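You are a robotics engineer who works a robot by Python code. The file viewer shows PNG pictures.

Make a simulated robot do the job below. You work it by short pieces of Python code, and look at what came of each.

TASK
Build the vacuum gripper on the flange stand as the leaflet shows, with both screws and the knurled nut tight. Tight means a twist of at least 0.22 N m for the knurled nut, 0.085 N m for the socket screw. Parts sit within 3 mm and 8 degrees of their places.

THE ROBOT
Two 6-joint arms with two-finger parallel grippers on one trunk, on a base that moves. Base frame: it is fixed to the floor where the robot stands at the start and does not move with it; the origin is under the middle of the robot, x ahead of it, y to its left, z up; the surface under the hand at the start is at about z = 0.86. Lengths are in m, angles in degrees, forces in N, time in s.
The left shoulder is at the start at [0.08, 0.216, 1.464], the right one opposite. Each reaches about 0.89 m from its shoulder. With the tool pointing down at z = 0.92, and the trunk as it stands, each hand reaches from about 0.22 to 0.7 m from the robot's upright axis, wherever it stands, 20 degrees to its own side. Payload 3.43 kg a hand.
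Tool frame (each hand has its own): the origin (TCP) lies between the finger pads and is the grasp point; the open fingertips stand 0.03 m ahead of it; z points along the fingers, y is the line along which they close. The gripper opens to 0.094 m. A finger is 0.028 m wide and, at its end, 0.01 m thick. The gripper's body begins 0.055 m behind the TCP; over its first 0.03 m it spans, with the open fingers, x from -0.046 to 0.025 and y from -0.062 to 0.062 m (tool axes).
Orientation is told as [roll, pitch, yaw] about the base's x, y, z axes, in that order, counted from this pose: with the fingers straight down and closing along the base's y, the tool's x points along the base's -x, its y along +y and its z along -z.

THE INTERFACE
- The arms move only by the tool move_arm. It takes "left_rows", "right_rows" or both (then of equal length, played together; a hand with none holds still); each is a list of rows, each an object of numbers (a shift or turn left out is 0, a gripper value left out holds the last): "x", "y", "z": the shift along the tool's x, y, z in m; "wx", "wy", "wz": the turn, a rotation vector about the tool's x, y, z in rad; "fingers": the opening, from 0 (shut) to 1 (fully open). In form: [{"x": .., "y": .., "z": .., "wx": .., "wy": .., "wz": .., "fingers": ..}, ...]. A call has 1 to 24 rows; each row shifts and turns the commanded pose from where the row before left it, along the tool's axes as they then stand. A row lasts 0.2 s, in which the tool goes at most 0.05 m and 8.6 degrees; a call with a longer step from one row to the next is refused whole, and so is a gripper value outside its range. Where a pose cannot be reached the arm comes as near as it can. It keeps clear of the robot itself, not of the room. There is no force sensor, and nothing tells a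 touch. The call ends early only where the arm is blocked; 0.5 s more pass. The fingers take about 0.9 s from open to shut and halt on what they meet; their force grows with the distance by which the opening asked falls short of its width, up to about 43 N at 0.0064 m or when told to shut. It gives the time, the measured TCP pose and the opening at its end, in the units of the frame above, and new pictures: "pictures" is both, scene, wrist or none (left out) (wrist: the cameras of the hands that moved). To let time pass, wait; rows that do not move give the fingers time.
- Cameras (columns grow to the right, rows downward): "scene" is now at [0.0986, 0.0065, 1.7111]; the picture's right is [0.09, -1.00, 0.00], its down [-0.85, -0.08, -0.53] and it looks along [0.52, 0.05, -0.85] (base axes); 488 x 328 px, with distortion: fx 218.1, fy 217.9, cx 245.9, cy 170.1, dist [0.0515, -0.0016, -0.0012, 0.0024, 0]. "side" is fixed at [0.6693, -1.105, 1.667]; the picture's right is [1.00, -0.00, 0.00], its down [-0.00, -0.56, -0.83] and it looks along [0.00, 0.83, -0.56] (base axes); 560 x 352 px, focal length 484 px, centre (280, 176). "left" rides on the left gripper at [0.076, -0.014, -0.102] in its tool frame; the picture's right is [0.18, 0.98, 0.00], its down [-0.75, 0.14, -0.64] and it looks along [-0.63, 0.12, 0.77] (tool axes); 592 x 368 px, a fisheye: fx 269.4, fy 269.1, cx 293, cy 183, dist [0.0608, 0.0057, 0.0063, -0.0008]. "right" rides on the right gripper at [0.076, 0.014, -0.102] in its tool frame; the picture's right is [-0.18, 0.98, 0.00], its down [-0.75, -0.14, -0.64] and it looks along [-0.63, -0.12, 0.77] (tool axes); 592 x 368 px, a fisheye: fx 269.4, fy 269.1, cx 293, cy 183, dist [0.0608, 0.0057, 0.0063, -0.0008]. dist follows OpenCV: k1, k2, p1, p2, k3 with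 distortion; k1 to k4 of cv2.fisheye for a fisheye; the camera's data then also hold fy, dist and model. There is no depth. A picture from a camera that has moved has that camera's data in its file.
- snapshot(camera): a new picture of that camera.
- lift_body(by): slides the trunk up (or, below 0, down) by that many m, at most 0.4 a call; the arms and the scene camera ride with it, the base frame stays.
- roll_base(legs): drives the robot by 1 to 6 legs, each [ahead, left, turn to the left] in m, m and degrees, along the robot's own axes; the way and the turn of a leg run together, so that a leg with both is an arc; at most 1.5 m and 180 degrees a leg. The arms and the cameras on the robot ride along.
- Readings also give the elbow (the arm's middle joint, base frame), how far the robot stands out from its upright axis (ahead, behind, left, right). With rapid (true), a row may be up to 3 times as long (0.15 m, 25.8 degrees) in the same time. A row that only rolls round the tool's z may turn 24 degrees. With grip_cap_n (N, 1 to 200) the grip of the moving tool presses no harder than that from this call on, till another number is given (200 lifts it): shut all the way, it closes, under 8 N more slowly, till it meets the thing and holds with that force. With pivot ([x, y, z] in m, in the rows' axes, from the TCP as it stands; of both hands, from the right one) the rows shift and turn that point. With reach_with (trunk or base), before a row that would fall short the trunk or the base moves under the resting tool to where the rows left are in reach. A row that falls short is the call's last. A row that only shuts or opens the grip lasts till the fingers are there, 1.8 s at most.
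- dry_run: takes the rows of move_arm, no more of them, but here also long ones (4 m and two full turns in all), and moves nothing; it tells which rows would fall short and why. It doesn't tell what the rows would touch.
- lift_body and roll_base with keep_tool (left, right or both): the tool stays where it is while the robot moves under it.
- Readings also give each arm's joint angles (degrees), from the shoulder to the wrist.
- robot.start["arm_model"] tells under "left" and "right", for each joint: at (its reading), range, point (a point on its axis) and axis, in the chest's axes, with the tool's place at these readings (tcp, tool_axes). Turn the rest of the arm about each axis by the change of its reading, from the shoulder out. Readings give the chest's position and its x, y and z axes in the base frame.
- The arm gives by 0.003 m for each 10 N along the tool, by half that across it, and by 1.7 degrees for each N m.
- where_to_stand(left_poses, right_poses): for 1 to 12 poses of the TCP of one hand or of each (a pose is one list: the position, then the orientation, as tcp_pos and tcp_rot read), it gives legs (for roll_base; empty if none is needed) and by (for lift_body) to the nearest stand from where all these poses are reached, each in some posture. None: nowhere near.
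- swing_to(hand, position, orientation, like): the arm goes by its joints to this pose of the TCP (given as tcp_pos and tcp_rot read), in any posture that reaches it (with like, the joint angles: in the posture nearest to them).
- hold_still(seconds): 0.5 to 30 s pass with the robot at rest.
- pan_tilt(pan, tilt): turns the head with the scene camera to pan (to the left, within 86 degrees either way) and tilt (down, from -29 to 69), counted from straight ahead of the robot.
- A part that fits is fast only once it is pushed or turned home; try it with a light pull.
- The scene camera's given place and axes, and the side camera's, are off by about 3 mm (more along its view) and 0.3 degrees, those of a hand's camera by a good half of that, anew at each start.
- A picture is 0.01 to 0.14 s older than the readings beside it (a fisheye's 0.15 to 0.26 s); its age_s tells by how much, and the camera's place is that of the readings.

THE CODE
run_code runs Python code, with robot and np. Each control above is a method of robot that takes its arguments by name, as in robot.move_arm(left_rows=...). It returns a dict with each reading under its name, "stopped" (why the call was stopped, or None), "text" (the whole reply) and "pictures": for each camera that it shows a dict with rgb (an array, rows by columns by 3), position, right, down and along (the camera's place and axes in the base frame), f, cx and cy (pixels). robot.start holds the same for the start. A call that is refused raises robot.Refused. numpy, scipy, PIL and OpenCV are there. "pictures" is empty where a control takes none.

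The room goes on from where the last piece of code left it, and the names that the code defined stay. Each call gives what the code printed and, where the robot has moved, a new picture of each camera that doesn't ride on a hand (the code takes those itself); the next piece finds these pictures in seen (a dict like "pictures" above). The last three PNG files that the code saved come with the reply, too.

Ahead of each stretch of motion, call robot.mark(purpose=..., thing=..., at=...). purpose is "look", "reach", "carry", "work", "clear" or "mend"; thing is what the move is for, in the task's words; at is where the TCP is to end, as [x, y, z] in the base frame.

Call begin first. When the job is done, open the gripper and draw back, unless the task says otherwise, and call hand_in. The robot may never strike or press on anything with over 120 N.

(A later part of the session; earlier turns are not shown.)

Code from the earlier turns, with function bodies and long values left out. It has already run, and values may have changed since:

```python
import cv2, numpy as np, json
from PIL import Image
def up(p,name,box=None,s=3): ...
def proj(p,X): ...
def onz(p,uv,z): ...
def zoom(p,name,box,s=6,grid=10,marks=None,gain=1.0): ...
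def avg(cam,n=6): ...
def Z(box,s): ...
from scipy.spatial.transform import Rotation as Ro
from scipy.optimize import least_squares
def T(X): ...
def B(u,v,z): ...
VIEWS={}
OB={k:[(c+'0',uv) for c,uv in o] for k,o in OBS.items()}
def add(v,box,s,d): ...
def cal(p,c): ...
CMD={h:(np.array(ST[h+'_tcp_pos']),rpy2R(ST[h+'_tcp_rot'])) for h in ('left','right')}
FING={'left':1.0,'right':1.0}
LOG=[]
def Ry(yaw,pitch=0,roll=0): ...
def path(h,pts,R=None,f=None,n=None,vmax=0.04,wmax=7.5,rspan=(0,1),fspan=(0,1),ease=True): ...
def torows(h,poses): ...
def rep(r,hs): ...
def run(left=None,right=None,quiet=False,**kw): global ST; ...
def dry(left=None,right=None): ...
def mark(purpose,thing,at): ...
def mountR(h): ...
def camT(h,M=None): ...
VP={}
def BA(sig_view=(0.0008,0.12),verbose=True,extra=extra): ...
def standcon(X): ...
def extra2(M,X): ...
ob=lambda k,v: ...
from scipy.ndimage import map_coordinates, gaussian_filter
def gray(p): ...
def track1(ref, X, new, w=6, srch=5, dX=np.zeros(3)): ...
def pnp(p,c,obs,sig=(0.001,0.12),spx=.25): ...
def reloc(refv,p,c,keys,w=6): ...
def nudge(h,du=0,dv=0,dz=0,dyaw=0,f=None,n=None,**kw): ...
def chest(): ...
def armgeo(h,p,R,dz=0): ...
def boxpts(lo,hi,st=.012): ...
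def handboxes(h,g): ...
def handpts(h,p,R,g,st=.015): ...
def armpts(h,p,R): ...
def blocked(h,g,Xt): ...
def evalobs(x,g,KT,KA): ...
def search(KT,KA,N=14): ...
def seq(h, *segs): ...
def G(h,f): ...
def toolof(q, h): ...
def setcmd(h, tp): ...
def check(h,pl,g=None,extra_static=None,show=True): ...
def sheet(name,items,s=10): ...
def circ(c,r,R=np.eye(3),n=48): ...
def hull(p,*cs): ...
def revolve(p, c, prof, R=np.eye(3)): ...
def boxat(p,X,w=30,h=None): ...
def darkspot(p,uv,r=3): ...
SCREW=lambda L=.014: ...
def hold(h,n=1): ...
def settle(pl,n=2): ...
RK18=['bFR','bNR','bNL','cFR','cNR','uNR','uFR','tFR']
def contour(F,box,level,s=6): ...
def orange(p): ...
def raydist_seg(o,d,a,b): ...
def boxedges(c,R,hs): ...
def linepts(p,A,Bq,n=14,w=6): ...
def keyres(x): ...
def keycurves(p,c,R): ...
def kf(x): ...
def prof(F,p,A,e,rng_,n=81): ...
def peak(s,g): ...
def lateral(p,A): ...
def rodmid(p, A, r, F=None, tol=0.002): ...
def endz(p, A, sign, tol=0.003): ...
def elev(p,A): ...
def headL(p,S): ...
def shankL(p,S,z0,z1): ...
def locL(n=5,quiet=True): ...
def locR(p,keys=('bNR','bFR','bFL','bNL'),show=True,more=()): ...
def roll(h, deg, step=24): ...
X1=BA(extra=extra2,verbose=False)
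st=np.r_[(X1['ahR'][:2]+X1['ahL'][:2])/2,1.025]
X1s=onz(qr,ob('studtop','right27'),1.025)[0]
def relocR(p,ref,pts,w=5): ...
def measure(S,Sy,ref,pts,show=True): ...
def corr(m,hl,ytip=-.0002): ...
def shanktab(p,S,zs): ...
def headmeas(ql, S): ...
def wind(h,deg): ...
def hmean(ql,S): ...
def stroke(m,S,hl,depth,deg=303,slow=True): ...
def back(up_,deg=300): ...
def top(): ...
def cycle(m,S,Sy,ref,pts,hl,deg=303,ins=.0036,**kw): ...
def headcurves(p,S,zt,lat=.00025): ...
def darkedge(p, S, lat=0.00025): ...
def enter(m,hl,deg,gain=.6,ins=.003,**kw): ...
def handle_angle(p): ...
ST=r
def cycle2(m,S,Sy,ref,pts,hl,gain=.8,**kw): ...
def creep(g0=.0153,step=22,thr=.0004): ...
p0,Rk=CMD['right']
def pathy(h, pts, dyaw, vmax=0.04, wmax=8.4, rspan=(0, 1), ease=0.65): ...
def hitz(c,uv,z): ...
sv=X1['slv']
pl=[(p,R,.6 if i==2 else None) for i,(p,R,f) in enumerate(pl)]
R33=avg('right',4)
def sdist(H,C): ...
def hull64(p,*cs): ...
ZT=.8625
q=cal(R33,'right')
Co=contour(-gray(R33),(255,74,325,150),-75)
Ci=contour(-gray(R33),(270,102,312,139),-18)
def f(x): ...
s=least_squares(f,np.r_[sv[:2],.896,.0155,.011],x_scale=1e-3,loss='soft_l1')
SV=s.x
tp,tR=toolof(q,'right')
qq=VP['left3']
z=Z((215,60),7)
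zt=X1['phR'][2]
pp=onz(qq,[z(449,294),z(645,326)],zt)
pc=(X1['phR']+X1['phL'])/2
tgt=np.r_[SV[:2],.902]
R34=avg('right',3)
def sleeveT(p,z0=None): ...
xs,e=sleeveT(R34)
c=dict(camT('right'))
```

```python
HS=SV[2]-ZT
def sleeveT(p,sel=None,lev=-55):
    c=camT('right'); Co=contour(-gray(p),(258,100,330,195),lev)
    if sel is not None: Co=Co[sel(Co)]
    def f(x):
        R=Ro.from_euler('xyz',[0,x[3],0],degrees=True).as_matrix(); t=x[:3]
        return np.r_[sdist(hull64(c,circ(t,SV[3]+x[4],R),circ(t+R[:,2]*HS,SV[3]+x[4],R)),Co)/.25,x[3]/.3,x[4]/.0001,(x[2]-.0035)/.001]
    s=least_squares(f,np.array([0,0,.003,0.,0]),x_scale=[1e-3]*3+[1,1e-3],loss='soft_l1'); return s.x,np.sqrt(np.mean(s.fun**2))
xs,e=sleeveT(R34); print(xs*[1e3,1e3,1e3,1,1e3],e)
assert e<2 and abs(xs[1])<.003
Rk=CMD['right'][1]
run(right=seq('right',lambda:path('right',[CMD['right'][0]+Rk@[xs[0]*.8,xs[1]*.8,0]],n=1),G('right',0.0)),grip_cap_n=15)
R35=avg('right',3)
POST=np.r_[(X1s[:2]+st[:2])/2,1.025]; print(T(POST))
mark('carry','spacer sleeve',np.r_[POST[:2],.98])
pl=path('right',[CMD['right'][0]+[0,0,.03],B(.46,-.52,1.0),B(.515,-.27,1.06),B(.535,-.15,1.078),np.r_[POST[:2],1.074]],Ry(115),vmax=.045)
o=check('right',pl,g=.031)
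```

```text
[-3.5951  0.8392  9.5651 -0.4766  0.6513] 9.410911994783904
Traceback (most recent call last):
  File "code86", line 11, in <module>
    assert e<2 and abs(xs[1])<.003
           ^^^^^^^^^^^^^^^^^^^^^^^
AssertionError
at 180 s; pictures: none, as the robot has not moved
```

```python
def resample(H,step=1.5):
    H=np.asarray(H,float); s=np.r_[0,np.cumsum(np.linalg.norm(np.diff(H,axis=0),axis=1))]; t=np.arange(step/2,s[-1],step)
    f=lambda t:np.c_[np.interp(t,s,H[:,0]),np.interp(t,s,H[:,1])]
    Q=f(t); d=f(np.minimum(t+.5,s[-1]))-f(np.maximum(t-.5,0)); n=np.c_[d[:,1],-d[:,0]]; n/=np.linalg.norm(n,axis=1)[:,None]
    if ((Q-Q.mean(0))*n).sum()<0: n=-n
    return Q,n
def snap(p,H,F=None,w=2.5,sign=1,ming=8,sel=None):
    Q,n=resample(H)
    if sel is not None: k=sel(Q); Q,n=Q[k],n[k]
    s=np.linspace(-w,w,int(w*10)+1); uv=Q[:,None]+s[None,:,None]*n[:,None]
    ch=[gray(p)] if F is None else (F if isinstance(F,list) else [F])
    gs=[np.gradient(map_coordinates(c,[uv[...,1],uv[...,0]],order=3,mode='nearest'),s,axis=1) for c in ch]
    g=np.sqrt(sum(x*x for x in gs)/len(gs)) if sign==0 else sign*gs[0]
    out=[]
    for i in range(len(Q)):
        j=g[i].argmax()
        if 0<j<len(s)-1 and g[i,j]>ming: out.append(Q[i]+peak(s,g[i])[0]*n[i])
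    return np.array(out).reshape(-1,2)
def rgbs(p): return [p['rgb'][...,i].astype(np.float32) for i in range(3)]
def fitshape(items,x0,scale,prior=None,ws=(4,2,1.5),spx=.3):
    # items: (picture, x -> closed convex outline, options for snap)
    x=np.array(x0,float)
    for w in ws:
        E=[snap(p,fn(x),w=w,**o) for p,fn,o in items]
        f=lambda x:np.concatenate([sdist(fn(x),e)/spx for (p,fn,o),e in zip(items,E) if len(e)]+([prior(x)] if prior else []))
        s=least_squares(f,x,x_scale=scale,loss='soft_l1'); x=s.x
    return x,[(len(e),round(float(np.sqrt(np.mean(sdist(fn(x),e)**2))),2)) for (p,fn,o),e in zip(items,E) if len(e)]
def inhand(p,h='right'): c=dict(camT(h)); c['rgb']=p['rgb']; return c
def sleeveT(p,x0,sel=None):
    c=inhand(p)
    def fn(x):
        R=Ro.from_euler('xyz',[0,x[3],0],degrees=True).as_matrix(); return hull64(c,circ(x[:3],x[4],R),circ(x[:3]+R[:,2]*x[5],x[4],R))
    x,e=fitshape([(c,fn,dict(sel=sel))],x0,[1e-3]*3+[1,1e-3,1e-3],prior=lambda x:np.r_[x[3]/.2,(x[2]+x[5]-(.902-ZT))/.0005,(x[5]-.036)/.001]); return x,e,fn(x)
xs,e,H=sleeveT(R34,[0,.0014,.003,0,.0155,.036]); print(xs*[1e3,1e3,1e3,1,1e3,1e3],e)
sheet('a.png',[(R34,np.array([235,85,350,205]),[H],1.6)],8)
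```

```text
[-0.4383  1.2608  4.5456  0.0347 15.4107 34.9977] [(151, 0.38)]
at 180 s; pictures: a.png
```

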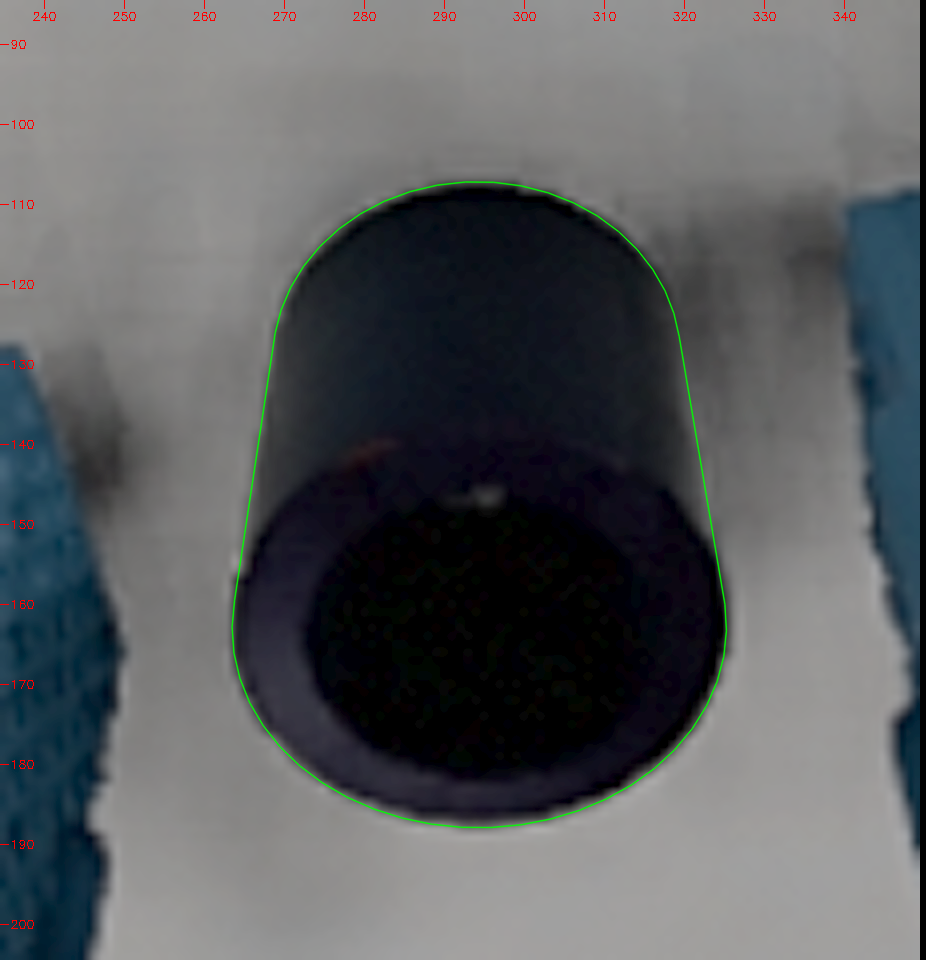

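```python
import inspect
pr=avg('right',3); pl_=avg('left',3); ps=avg('scene',3)
Image.fromarray(cv2.resize(pr['rgb'],None,fx=2,fy=2,interpolation=cv2.INTER_CUBIC)).save('a.png')
Image.fromarray(cv2.resize(pl_['rgb'],None,fx=2,fy=2,interpolation=cv2.INTER_CUBIC)).save('b.png')
Image.fromarray(cv2.resize(ps['rgb'],None,fx=2.5,fy=2.5,interpolation=cv2.INTER_CUBIC)).save('c.png')
print(list(VP.keys()))
```

```text
['left0', 'left1', 'left2', 'left3', 'left6', 'right0', 'right1', 'right6', 'scene0', 'side0', 'left8', 'right8', 'left9', 'right9', 'right13', 'right18', 'right21', 'left21', 'right16', 'right22', 'right27']
at 180 s; pictures: a.png, b.png, c.png
```

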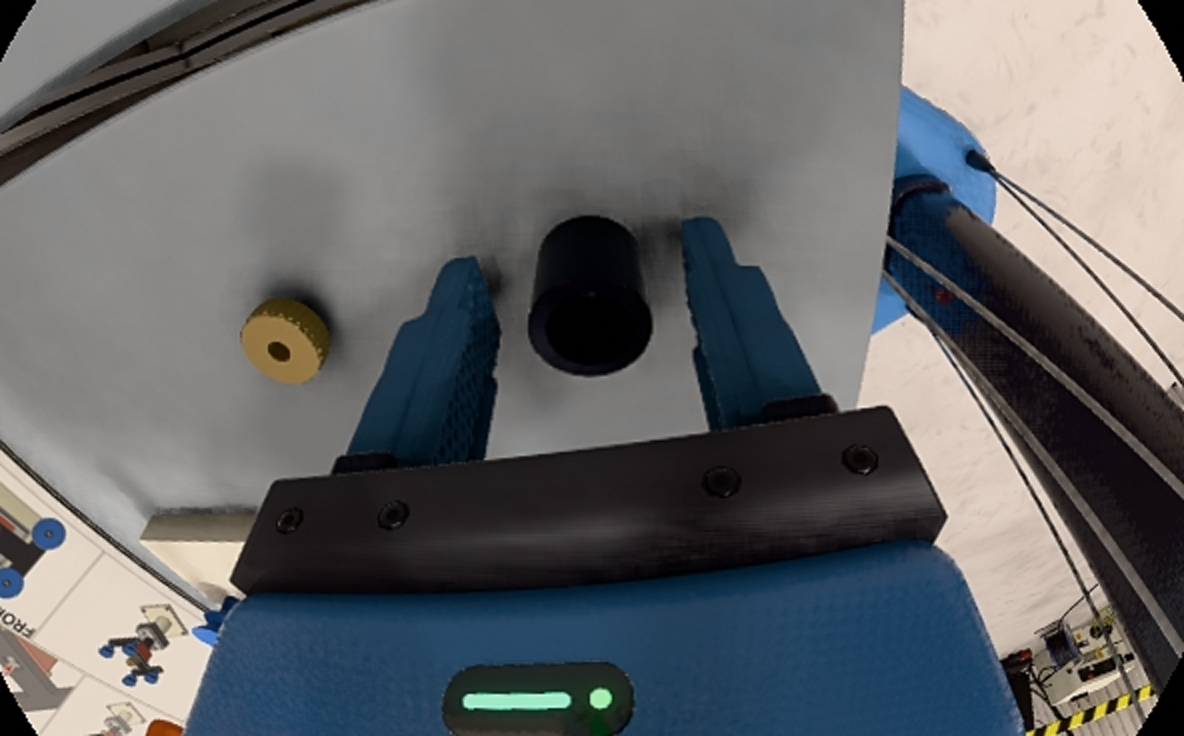

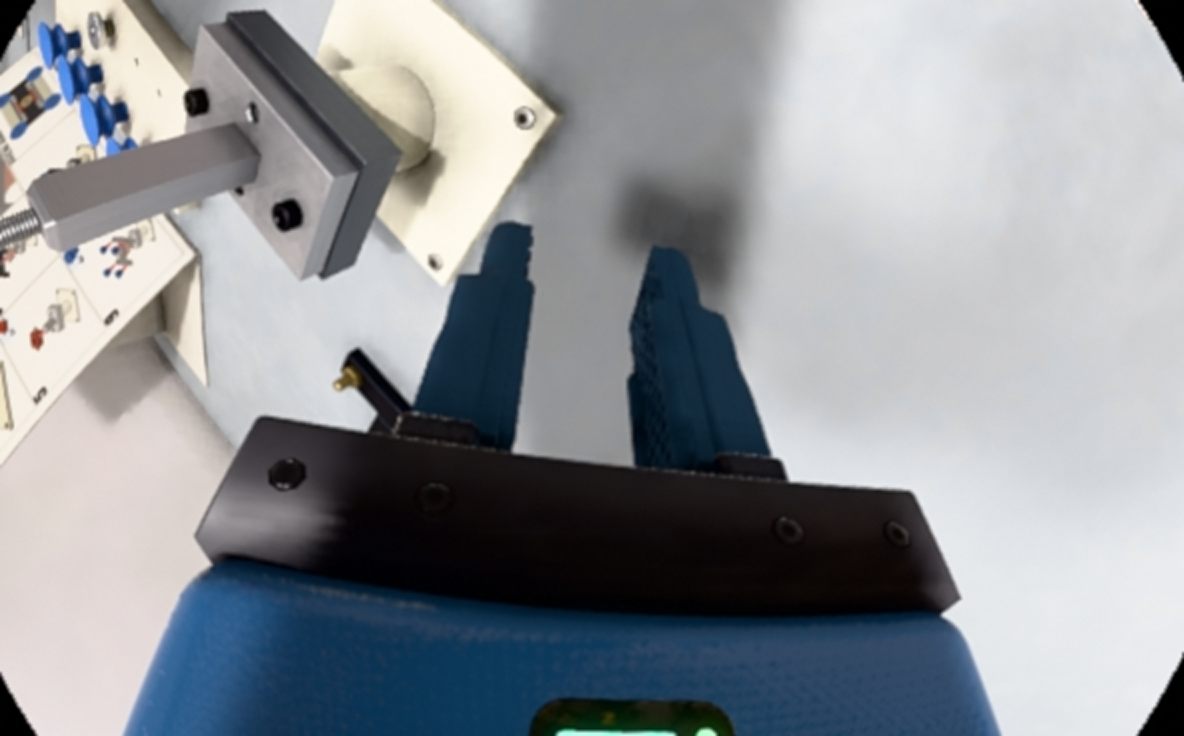

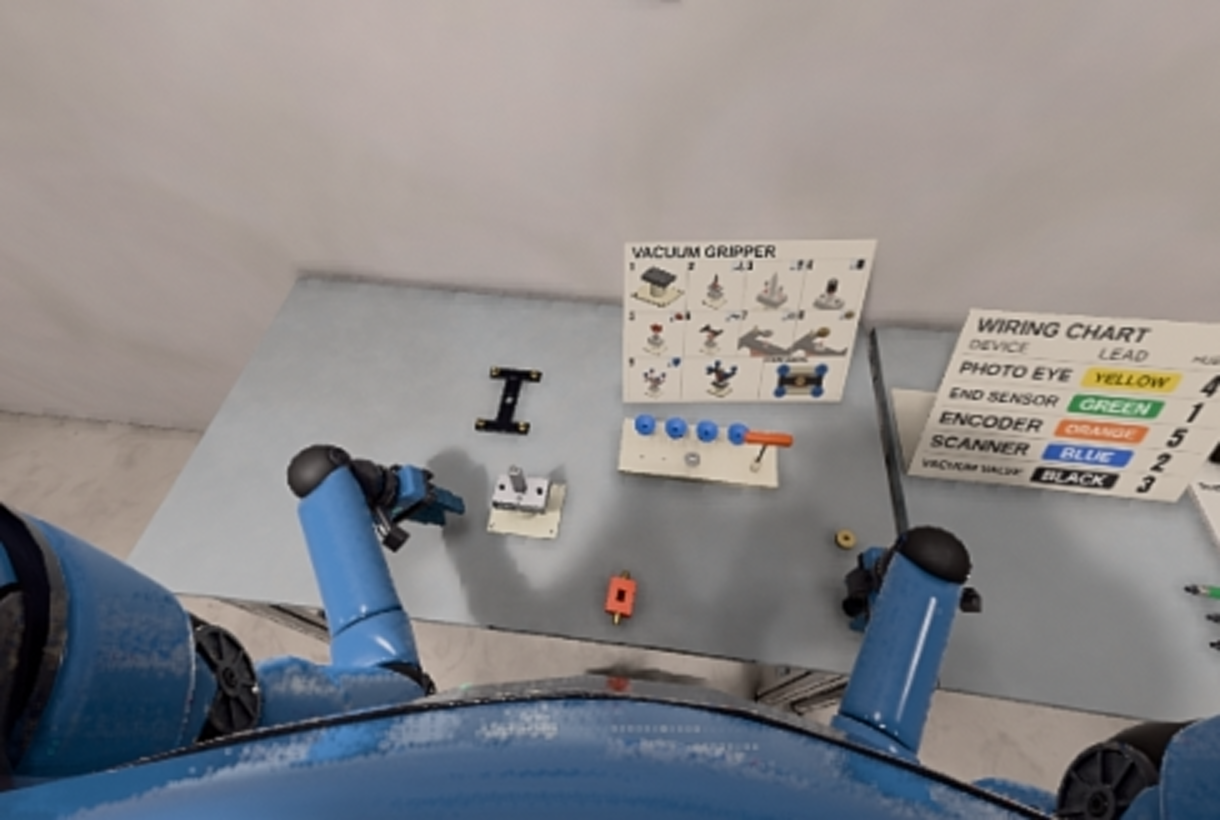

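```python
POST=np.r_[(X1s[:2]+st[:2])/2,1.025]; print(T(POST))
Rk=CMD['right'][1]
p=CMD['right'][0]+Rk@np.array([xs[0]*.8,xs[1]*.8,0])
mark('reach','spacer sleeve',p)
run(right=[(p,Rk,None),(p,Rk,0.0)],grip_cap_n=15)
pr=avg('right',4)
xs2,e,o=sleeveT(pr,xs,sel=lambda Q:(Q[:,1]<125)|(Q[:,1]>178)); print(np.round(xs2,4),e)
sheet('a.png',[(pr,np.array([240,90,350,200]),[o],1.6)],7)
P1=[CMD['right'][0]+[0,0,.03],B(.46,-.52,1.0),B(.515,-.27,1.06),B(.535,-.15,1.078),np.r_[POST[:2],1.074]]
pl=path('right',P1); check('right',pl)
```

```text
[ 0.5386 -0.1096  1.025 ]
right T [ 0.4326 -0.6526  0.9024] rot [-0.1, -0.1, 115.3] gap 0.031 err mm [ 2.  -1.9  0.4] deg [ 0.1 -0.   0.3] q [25.7, -10.1, 0.0, 100.9, 0.1, -90.7, -114.8]
t 182.6 stopped None trunk [-0.835, 0.005]
[-0.0007  0.0003  0.005  -0.0085  0.0156  0.0345] [(75, 0.22)]
[[  0.431  -0.651   0.916 115.      0.342   0.443  93.39    0.477]
 [  0.431  -0.651   0.932 115.      0.342   0.446  96.269   0.464]
 [  0.432  -0.646   0.946 115.      0.342   0.443  98.749   0.453]
 [  0.436  -0.629   0.96  115.      0.343   0.43  101.247   0.44 ]
 [  0.442  -0.6     0.974 115.      0.347   0.406 103.657   0.428]
 [  0.45   -0.564   0.986 115.      0.352   0.375 105.971   0.419]
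 [  0.458  -0.527   0.998 115.      0.352   0.345 108.198   0.415]
 [  0.466  -0.494   1.009 115.      0.346   0.32  110.319   0.414]
 [  0.474  -0.459   1.019 115.      0.336   0.292 112.254   0.417]
 [  0.482  -0.423   1.028 115.      0.322   0.26  113.875   0.425]
 [  0.49   -0.386   1.037 115.      0.299   0.229 115.074   0.436]
 [  0.499  -0.35    1.045 115.      0.273   0.197 115.783   0.451]
 [  0.506  -0.314   1.052 115.      0.248   0.168 115.987   0.468]
 [  0.513  -0.279   1.058 115.      0.224   0.142 115.721   0.486]
 [  0.52   -0.246   1.065 115.      0.202   0.114 115.109   0.506]
 [  0.525  -0.215   1.071 115.      0.18    0.084 114.211   0.525]
 [  0.53   -0.187   1.075 115.      0.158   0.057 112.898   0.543]
 [  0.534  -0.161   1.078 115.      0.135   0.036 111.181   0.561]
 [  0.536  -0.14    1.078 115.      0.116   0.023 109.187   0.577]
 [  0.538  -0.122   1.076 115.      0.1     0.02  107.165   0.59 ]
 [  0.539  -0.11    1.074 115.      0.089   0.018 105.494   0.6  ]]
at 183 s; pictures: scene, side, a.png
```

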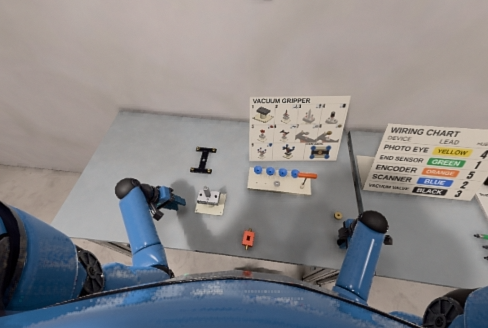

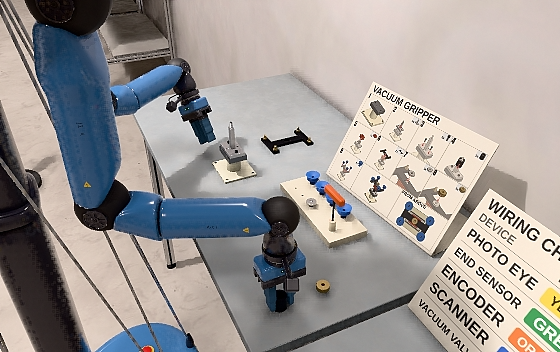

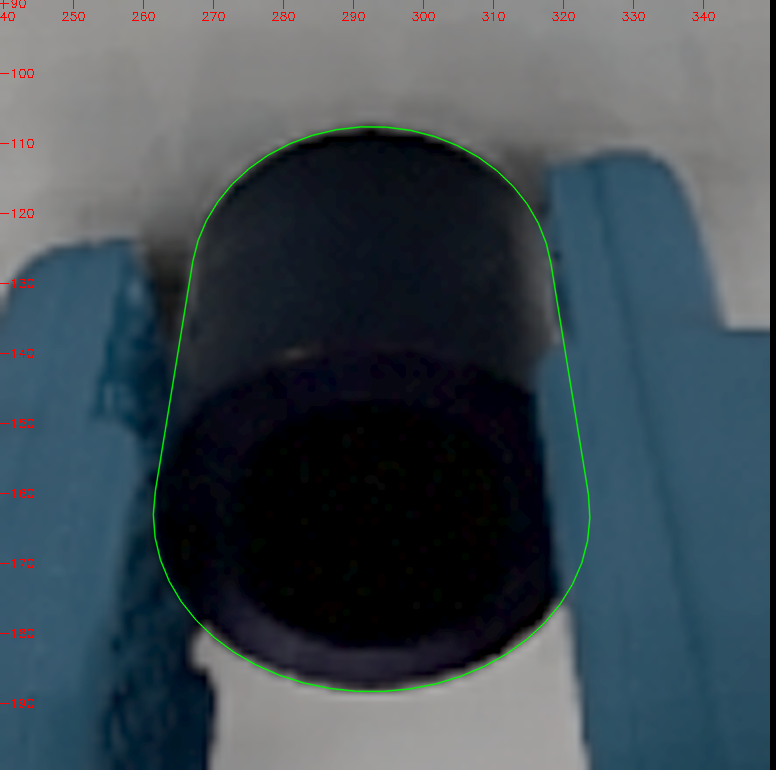

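```python
Rk=CMD['right'][1]
off=Rk@np.array([xs2[0],0,0])
tgt=np.r_[POST[:2]-off[:2],1.057]
mark('carry','spacer sleeve',np.r_[tgt[:2],.980])
pl=seq('right',lambda:path('right',[CMD['right'][0]+[0,0,.03],B(.46,-.52,1.0),B(.515,-.27,1.06),B(.535,-.15,1.078),np.r_[tgt[:2],1.074]]),lambda:path('right',[tgt],n=3),hold('right',2))
run(right=pl)
pr=avg('right',5); qL=locL(5)
Image.fromarray(cv2.resize(pr['rgb'],None,fx=2,fy=2,interpolation=cv2.INTER_CUBIC)).save('a.png')
zoom(qL,'b.png',(0,30,160,170),6)
print(RK18)
```

```text
right T [ 0.5027 -0.3346  1.0479] rot [-0.6, -0.3, 115.2] gap 0.031 err mm [ -35.9 -224.3   -9.1] deg [ 0.5 -0.4  0.2] q [-29.7, 7.2, 0.0, 108.4, 0.0, -115.1, -59.4]
t 186.3 stopped None trunk [-0.835, 0.005]
['bFR', 'bNR', 'bNL', 'cFR', 'cNR', 'uNR', 'uFR', 'tFR']
at 186 s; pictures: scene, side, a.png, b.png
```

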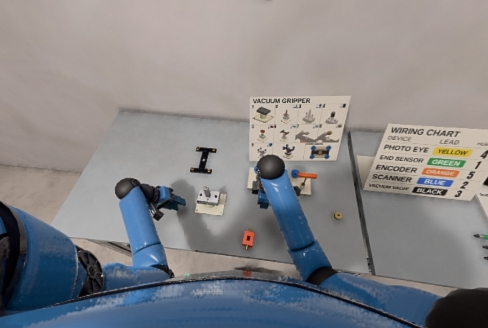

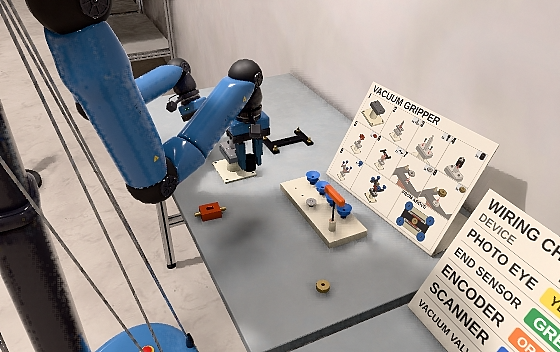

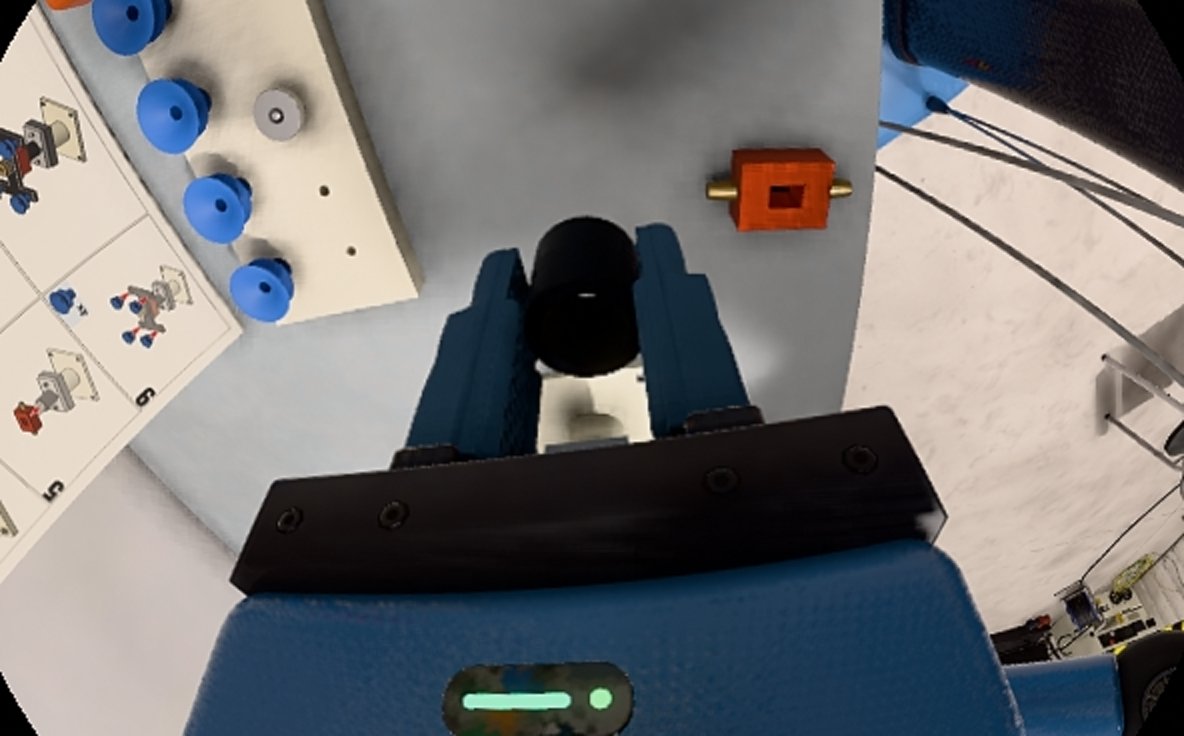

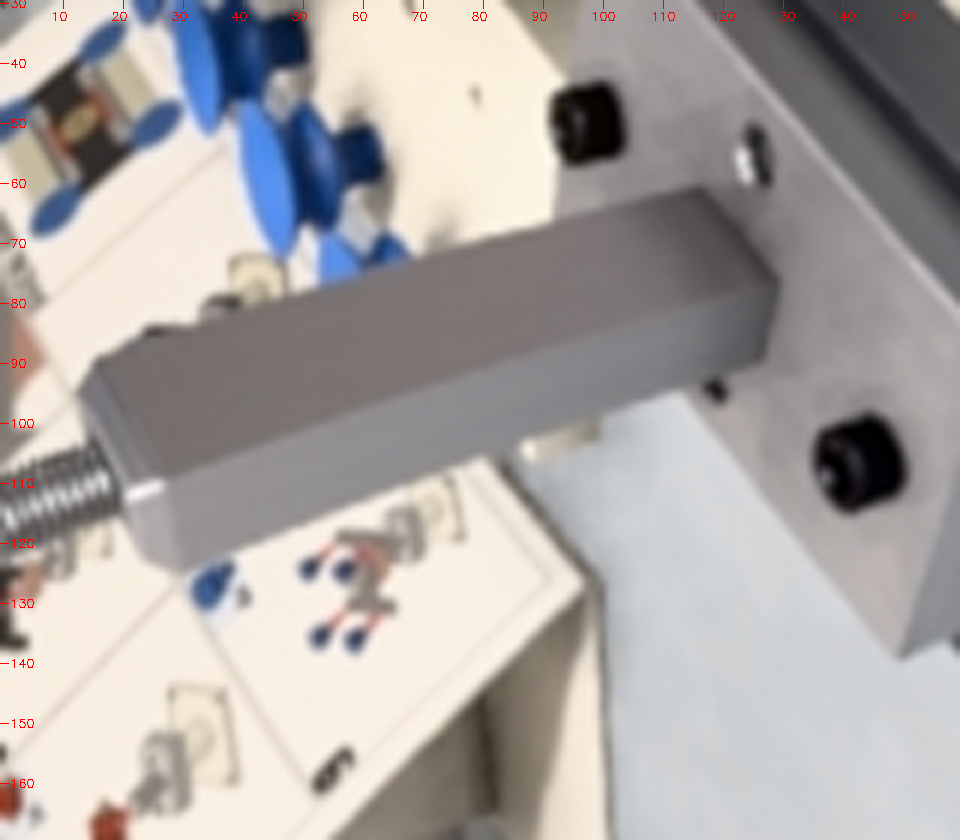

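```python
print(LOG[-2][1]['text']); print('-----'); print(LOG[-1][1]['text']); print(LOG[-2][1].keys())
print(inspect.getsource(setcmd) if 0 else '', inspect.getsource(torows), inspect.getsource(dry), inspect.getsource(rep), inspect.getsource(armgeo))
VP['right40']=cal(pr,'right')
print(robot.start['arm_model']['right'])
```

```text
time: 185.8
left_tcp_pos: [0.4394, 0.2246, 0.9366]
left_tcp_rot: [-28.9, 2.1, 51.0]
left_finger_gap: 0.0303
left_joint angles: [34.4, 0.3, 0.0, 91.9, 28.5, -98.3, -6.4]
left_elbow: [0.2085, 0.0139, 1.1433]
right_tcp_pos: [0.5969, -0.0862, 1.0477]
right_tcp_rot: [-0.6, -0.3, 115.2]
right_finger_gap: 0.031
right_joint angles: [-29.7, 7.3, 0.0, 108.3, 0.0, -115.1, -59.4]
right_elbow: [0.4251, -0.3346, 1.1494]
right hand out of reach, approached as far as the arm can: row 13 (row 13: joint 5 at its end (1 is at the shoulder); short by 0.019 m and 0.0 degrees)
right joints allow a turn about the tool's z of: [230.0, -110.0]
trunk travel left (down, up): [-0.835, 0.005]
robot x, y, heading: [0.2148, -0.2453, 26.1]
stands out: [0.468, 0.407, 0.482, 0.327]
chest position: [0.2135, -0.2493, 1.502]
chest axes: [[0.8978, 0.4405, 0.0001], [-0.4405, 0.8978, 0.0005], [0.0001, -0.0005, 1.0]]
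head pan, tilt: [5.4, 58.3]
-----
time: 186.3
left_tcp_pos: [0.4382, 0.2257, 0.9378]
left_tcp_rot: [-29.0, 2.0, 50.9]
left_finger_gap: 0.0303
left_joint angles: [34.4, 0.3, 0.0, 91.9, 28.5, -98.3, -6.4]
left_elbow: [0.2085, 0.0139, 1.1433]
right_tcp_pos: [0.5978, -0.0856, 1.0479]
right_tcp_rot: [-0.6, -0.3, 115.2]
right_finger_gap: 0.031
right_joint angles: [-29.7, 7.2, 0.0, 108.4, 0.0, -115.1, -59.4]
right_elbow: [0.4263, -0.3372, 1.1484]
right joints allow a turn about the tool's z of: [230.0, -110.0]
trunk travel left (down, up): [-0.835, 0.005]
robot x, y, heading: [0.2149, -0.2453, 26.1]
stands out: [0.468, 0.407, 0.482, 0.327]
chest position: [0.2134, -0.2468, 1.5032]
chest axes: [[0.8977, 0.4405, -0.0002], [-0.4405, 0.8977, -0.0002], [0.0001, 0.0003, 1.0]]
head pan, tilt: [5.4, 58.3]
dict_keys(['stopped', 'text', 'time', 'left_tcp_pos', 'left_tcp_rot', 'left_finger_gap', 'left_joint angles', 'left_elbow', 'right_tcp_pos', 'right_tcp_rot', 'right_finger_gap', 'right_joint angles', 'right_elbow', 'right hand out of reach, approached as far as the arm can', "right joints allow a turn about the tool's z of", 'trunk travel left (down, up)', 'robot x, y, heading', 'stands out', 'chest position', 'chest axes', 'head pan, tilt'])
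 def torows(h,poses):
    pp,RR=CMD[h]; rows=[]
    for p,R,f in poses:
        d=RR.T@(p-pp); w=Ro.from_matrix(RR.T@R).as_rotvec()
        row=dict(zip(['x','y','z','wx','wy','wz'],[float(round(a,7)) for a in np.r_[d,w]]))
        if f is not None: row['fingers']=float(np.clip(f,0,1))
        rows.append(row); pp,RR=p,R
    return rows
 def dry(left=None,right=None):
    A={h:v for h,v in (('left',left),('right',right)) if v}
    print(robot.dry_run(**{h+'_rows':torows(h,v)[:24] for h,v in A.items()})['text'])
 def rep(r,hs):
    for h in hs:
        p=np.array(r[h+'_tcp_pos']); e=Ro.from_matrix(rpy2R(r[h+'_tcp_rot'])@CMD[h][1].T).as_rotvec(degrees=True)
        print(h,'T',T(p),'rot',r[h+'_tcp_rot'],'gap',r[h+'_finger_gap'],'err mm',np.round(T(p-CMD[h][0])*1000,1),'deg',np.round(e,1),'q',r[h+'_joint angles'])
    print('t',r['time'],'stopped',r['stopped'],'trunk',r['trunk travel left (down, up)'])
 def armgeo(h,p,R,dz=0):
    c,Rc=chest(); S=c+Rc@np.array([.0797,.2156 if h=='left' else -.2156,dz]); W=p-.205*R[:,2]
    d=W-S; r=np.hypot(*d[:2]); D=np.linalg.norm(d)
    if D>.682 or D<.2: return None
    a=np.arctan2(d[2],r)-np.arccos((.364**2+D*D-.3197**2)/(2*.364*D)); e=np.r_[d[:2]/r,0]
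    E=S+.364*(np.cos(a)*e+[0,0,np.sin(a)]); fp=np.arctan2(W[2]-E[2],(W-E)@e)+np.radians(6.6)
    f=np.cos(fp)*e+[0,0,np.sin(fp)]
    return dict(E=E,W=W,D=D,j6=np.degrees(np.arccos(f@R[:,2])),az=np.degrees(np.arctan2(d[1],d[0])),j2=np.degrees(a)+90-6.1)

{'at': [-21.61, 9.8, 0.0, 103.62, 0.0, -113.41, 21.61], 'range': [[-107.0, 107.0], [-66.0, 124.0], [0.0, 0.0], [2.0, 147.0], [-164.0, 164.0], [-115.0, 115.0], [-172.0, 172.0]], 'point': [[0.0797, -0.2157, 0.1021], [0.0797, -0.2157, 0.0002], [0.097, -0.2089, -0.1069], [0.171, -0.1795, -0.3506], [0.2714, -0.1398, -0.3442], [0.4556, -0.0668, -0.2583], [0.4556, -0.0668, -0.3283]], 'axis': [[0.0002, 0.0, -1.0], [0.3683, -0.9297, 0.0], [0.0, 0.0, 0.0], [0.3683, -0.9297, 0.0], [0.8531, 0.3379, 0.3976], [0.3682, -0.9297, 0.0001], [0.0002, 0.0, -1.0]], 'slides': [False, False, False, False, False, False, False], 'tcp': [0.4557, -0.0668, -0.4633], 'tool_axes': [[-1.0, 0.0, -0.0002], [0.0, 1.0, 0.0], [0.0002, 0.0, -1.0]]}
at 186 s; pictures: none, as the robot has not moved
```

```python
def run(left=None,right=None,quiet=False,force=False,**kw):
    global ST
    A={h:list(v) for h,v in (('left',left),('right',right)) if v}
    n=max(len(v) for v in A.values())
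    for h in A: A[h]+=[(A[h][-1][0],A[h][-1][1],None)]*(n-len(A[h]))
    if not force:
        for h in A:
            for i,(p,R,_) in enumerate(A[h]):
                a=armgeo(h,p,R)
                if a is None or a['j6']>114.6: raise RuntimeError('row %d of %s would fall short %s'%(i+1,h,None if a is None else a['j6']))
    for i in range(0,n,24):
        args={h+'_rows':torows(h,A[h][i:i+24]) for h in A}
        r=robot.move_arm(**args,**kw); ST=r
        for h in A:
            CMD[h]=A[h][i:i+24][-1][:2]
            for _,_,f in A[h][i:i+24]:
                if f is not None: FING[h]=f
        LOG.append((dict(CMD),{k:v for k,v in r.items() if k!='pictures'}))
        if r['stopped'] or any('reach' in k for k in r): print('STOPPED OR SHORT: CMD is stale\n',r['text']); break
    if not quiet: rep(r,A)
    return r
pa=(np.array(LOG[-1][1]['right_tcp_pos'])+np.array(LOG[-2][1]['right_tcp_pos']))/2
CMD['right']=(pa,Ry(115))
pl=seq('right',lambda:path('right',[B(.524,-.29,1.054),B(.5386,-.16,1.075),np.r_[tgt[:2],1.074]]),lambda:path('right',[tgt],n=3),hold('right',2))
check('right',pl); dry(right=pl)
```

```text
[[  0.51   -0.32    1.05  115.      0.255   0.172 115.625   0.469]
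 [  0.521  -0.295   1.053 115.      0.242   0.152 114.999   0.487]
 [  0.533  -0.264   1.059 115.      0.222   0.131 114.199   0.508]
 [  0.537  -0.227   1.067 115.      0.192   0.095 113.436   0.528]
 [  0.538  -0.189   1.073 115.      0.161   0.059 112.108   0.548]
 [  0.539  -0.154   1.075 115.      0.129   0.029 109.783   0.57 ]
 [  0.539  -0.127   1.075 115.      0.105   0.019 107.323   0.588]
 [  0.539  -0.11    1.074 115.      0.09    0.018 105.569   0.6  ]
 [  0.539  -0.11    1.069 115.      0.088   0.013 104.794   0.602]
 [  0.539  -0.11    1.062 115.      0.086   0.006 103.612   0.605]
 [  0.539  -0.11    1.057 115.      0.086   0.002 102.818   0.607]
 [  0.539  -0.11    1.057 115.      0.086   0.002 102.818   0.607]
 [  0.539  -0.11    1.057 115.      0.086   0.002 102.818   0.607]]
every row is in reach
at 186 s; pictures: scene, side
```

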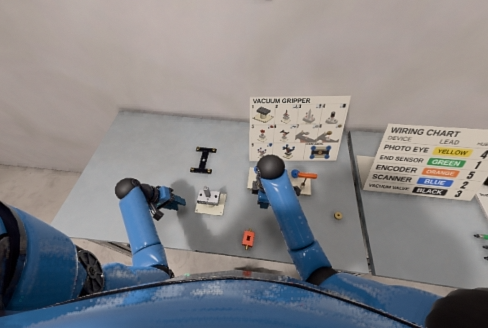

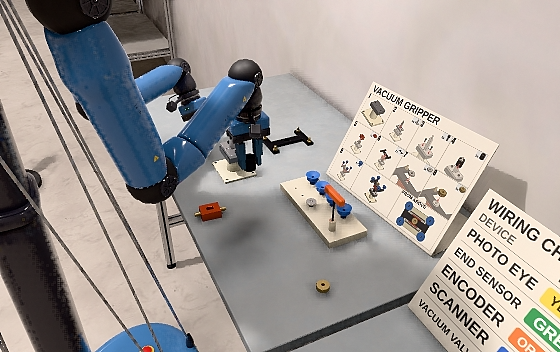

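```python
pl=seq('right',lambda:path('right',[B(.524,-.29,1.047),B(.5386,-.16,1.074),np.r_[tgt[:2],1.074]]),lambda:path('right',[tgt],n=3),hold('right',2))
o=check('right',pl,show=False); print(np.round(o[:,6],1))
run(right=pl,force=True)
pr=avg('right',5); qL=locL(5)
Image.fromarray(cv2.resize(pr['rgb'],None,fx=2,fy=2,interpolation=cv2.INTER_CUBIC)).save('a.png')
zoom(qL,'b.png',(0,30,160,170),6)
```

```text
rows 13 min other hand 0.086 static 0.002; j6 max 115 D max 0.607
[115.2 113.9 112.7 112.4 111.7 109.6 107.2 105.6 104.8 103.6 102.8 102.8 102.8]
right T [ 0.5382 -0.1088  1.0563] rot [-0.6, -0.3, 115.2] gap 0.031 err mm [-0.4  1.5 -0.7] deg [ 0.5 -0.4  0.2] q [-48.2, 35.4, 0.0, 67.1, -0.2, -102.0, -41.0]
t 189.0 stopped None trunk [-0.835, 0.005]
at 189 s; pictures: scene, side, a.png, b.png
```

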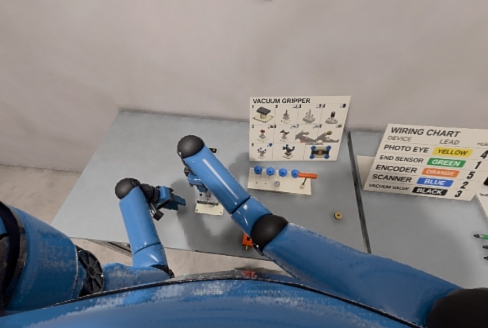

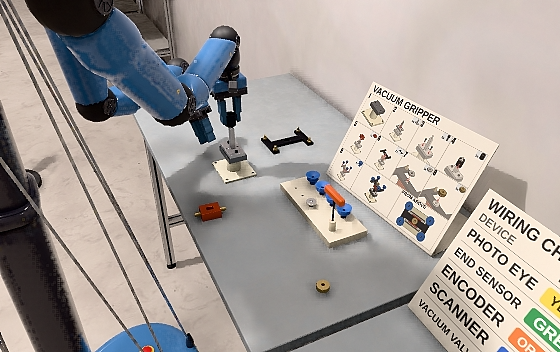

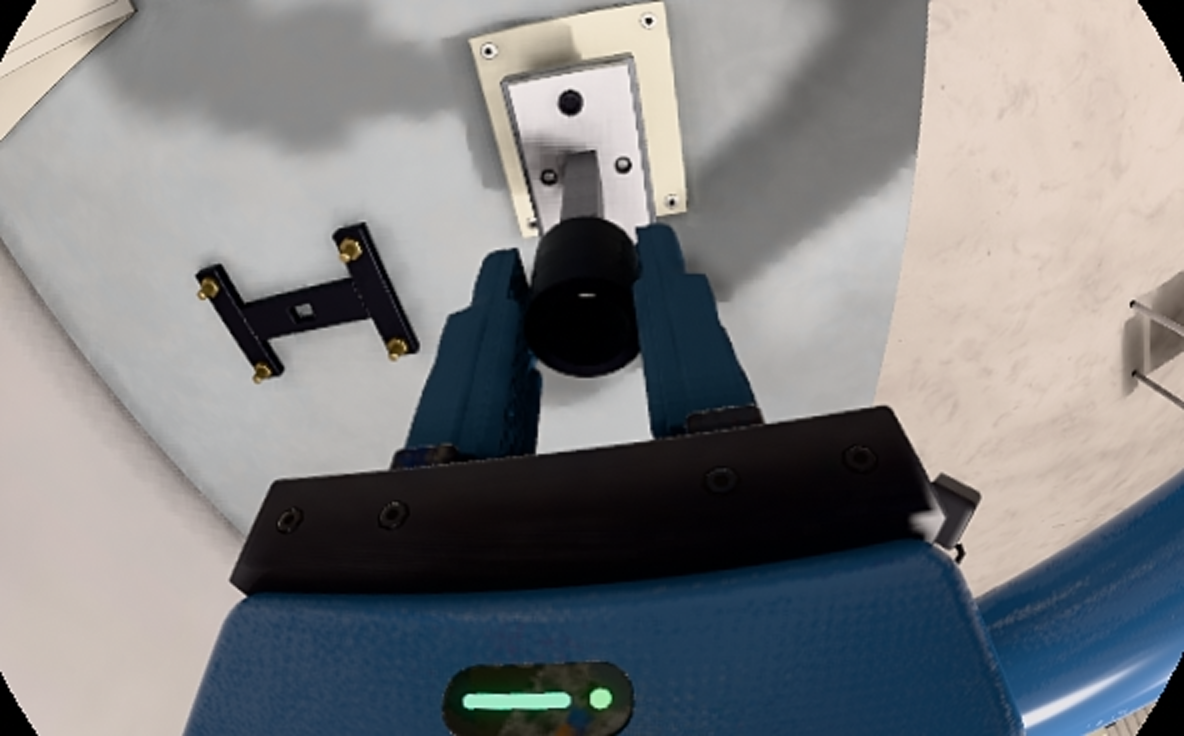

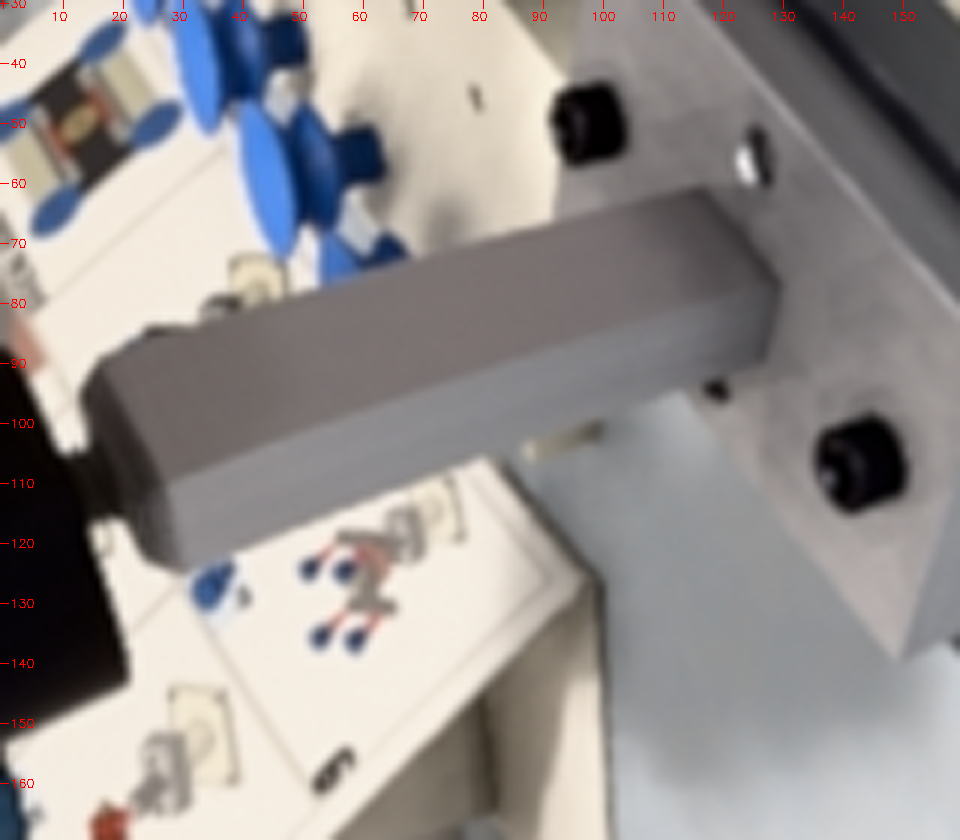

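```python
q=reloc('right18',pr,'right',RK18)
tp,Rt=toolof(q,'right'); print('tool',T(tp),np.round(Ro.from_matrix(Rt@Ry(115).T).as_rotvec(degrees=True),2))
xs3,e,o=sleeveT(pr,xs2,sel=lambda Q:(Q[:,1]<113)|(Q[:,1]>180)); print(np.round(xs3,4),e)
sb=tp+Rt@np.array([xs2[0],0,.0395]); print('sleeve bottom',T(sb),'post',T(POST))
VP['right41']=q
Rst=Ro.from_euler('z',24.95,degrees=True).as_matrix()
def postE(z0=.9406,z1=1.009): return boxedges(np.r_[POST[:2],(z0+z1)/2],Rst,np.array([.0055,.0091,(z1-z0)/2]))
cv=lambda p:[proj(p,np.array(e_)) for e_ in postE()]+[proj(p,circ(sb,.0155))]
sheet('a.png',[(q,np.array([255,35,335,135]),cv(q),1.3),(qL,np.array([0,55,70,155]),cv(qL),1.3)],9)
```

```text
lost tFR 0.77
right res [-0.05 -0.17 -0.07 -0.01 -0.01 -0.11 -0.26 -0.68  0.   -0.01 -0.13  0.13  0.73  1.46] d mm [-0.   0.3  0.7] [ 0.11 -0.07 -0.03]
tool [ 0.5383 -0.1081  1.0568] [ 0.3  -0.36  0.37]
[-0.0005  0.0003  0.0044  0.0009  0.0154  0.0351] [(55, 0.18)]
sleeve bottom [ 0.5386 -0.1073  1.0173] post [ 0.5386 -0.1096  1.025 ]
at 189 s; pictures: a.png
```

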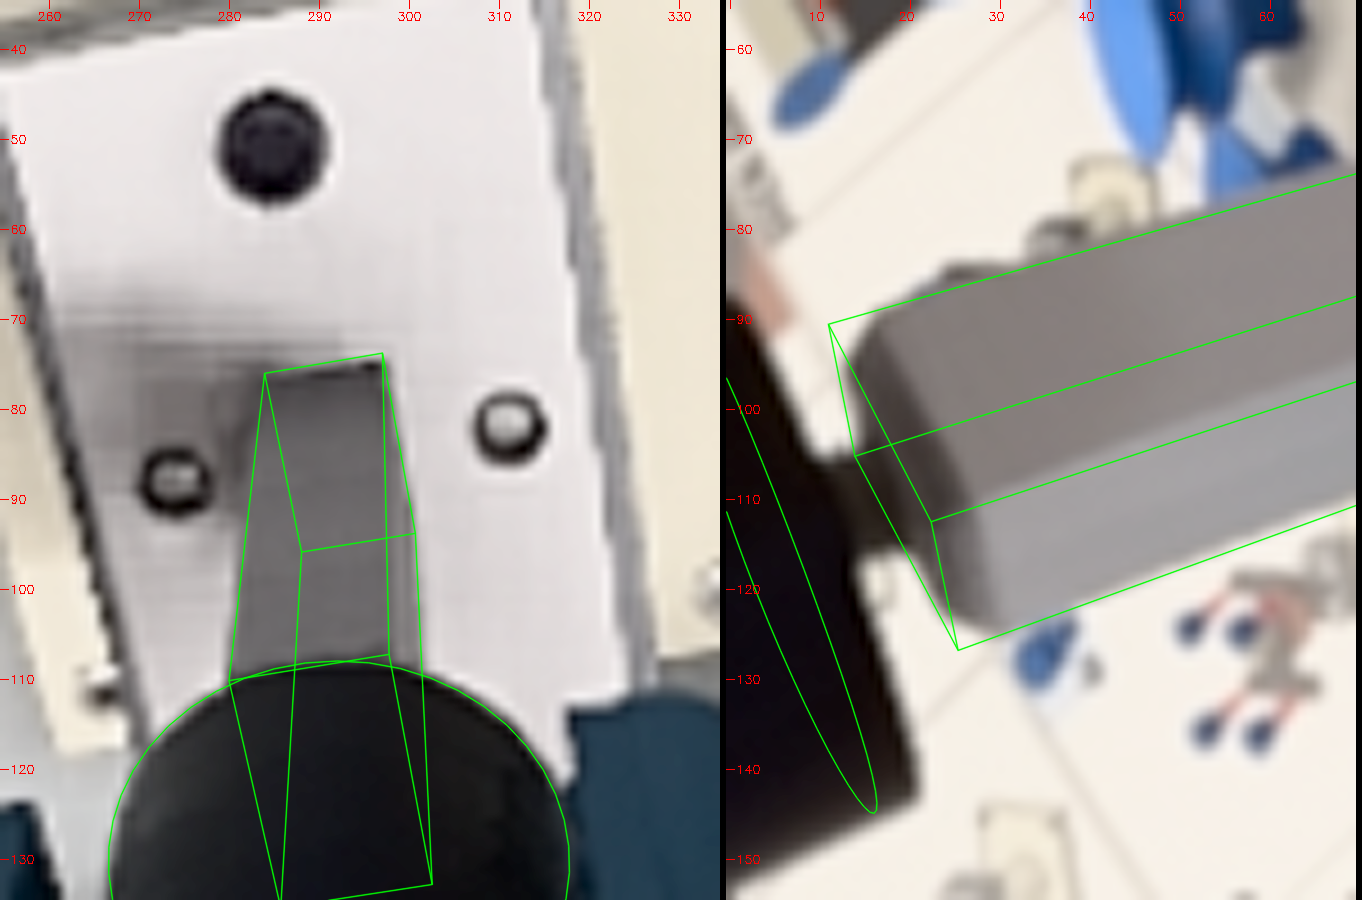

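```python
CMD['right']=(tp.copy(),Ro.from_rotvec([.4,-.33,0],degrees=True).as_matrix()@Ry(115))
off=Ry(115)@np.array([-.0006,0,0]); tgt=np.r_[POST[:2]-off[:2],1.054]
run(right=settle(path('right',[tgt],R=Ry(115),n=2)))
def slv():
    global q,qL,tp,Rt,sb,pr
    pr=avg('right',5); qL=locL(5)
    q=reloc('right18',pr,'right',RK18[:-1]); tp,Rt=toolof(q,'right'); print('tool',T(tp),np.round(Ro.from_matrix(Rt@Ry(115).T).as_rotvec(degrees=True),2))
    sb=tp+Rt@np.array([-.0006,0,.0395]); print('sleeve bottom',T(sb),'post',T(POST))
    cv=lambda p:[proj(p,np.array(e_)) for e_ in postE()]+[proj(p,circ(sb,.0155))]
    sheet('a.png',[(q,np.array([255,35,335,135]),cv(q),1.3),(qL,np.array([0,55,70,155]),cv(qL),1.3)],9)
slv()
```

```text
right T [ 0.5384 -0.112   1.0546] rot [0.0, -0.2, 115.2] gap 0.031 err mm [-0.2 -1.8  0.6] deg [0.2 0.1 0.2] q [-47.8, 35.3, 0.0, 66.9, 0.2, -102.0, -41.2]
t 189.9 stopped None trunk [-0.835, 0.005]
right res [-0.02 -0.14 -0.03  0.06  0.1  -0.15 -0.34 -0.41  0.18  0.05 -0.29 -0.01  0.33  1.49] d mm [-0.7  1.3  0.4] [ 0.03 -0.04 -0.04]
tool [ 0.5384 -0.1107  1.0542] [0.1  0.1  0.38]
sleeve bottom [ 0.5384 -0.11    1.0147] post [ 0.5386 -0.1096  1.025 ]
at 190 s; pictures: scene, side, a.png
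```

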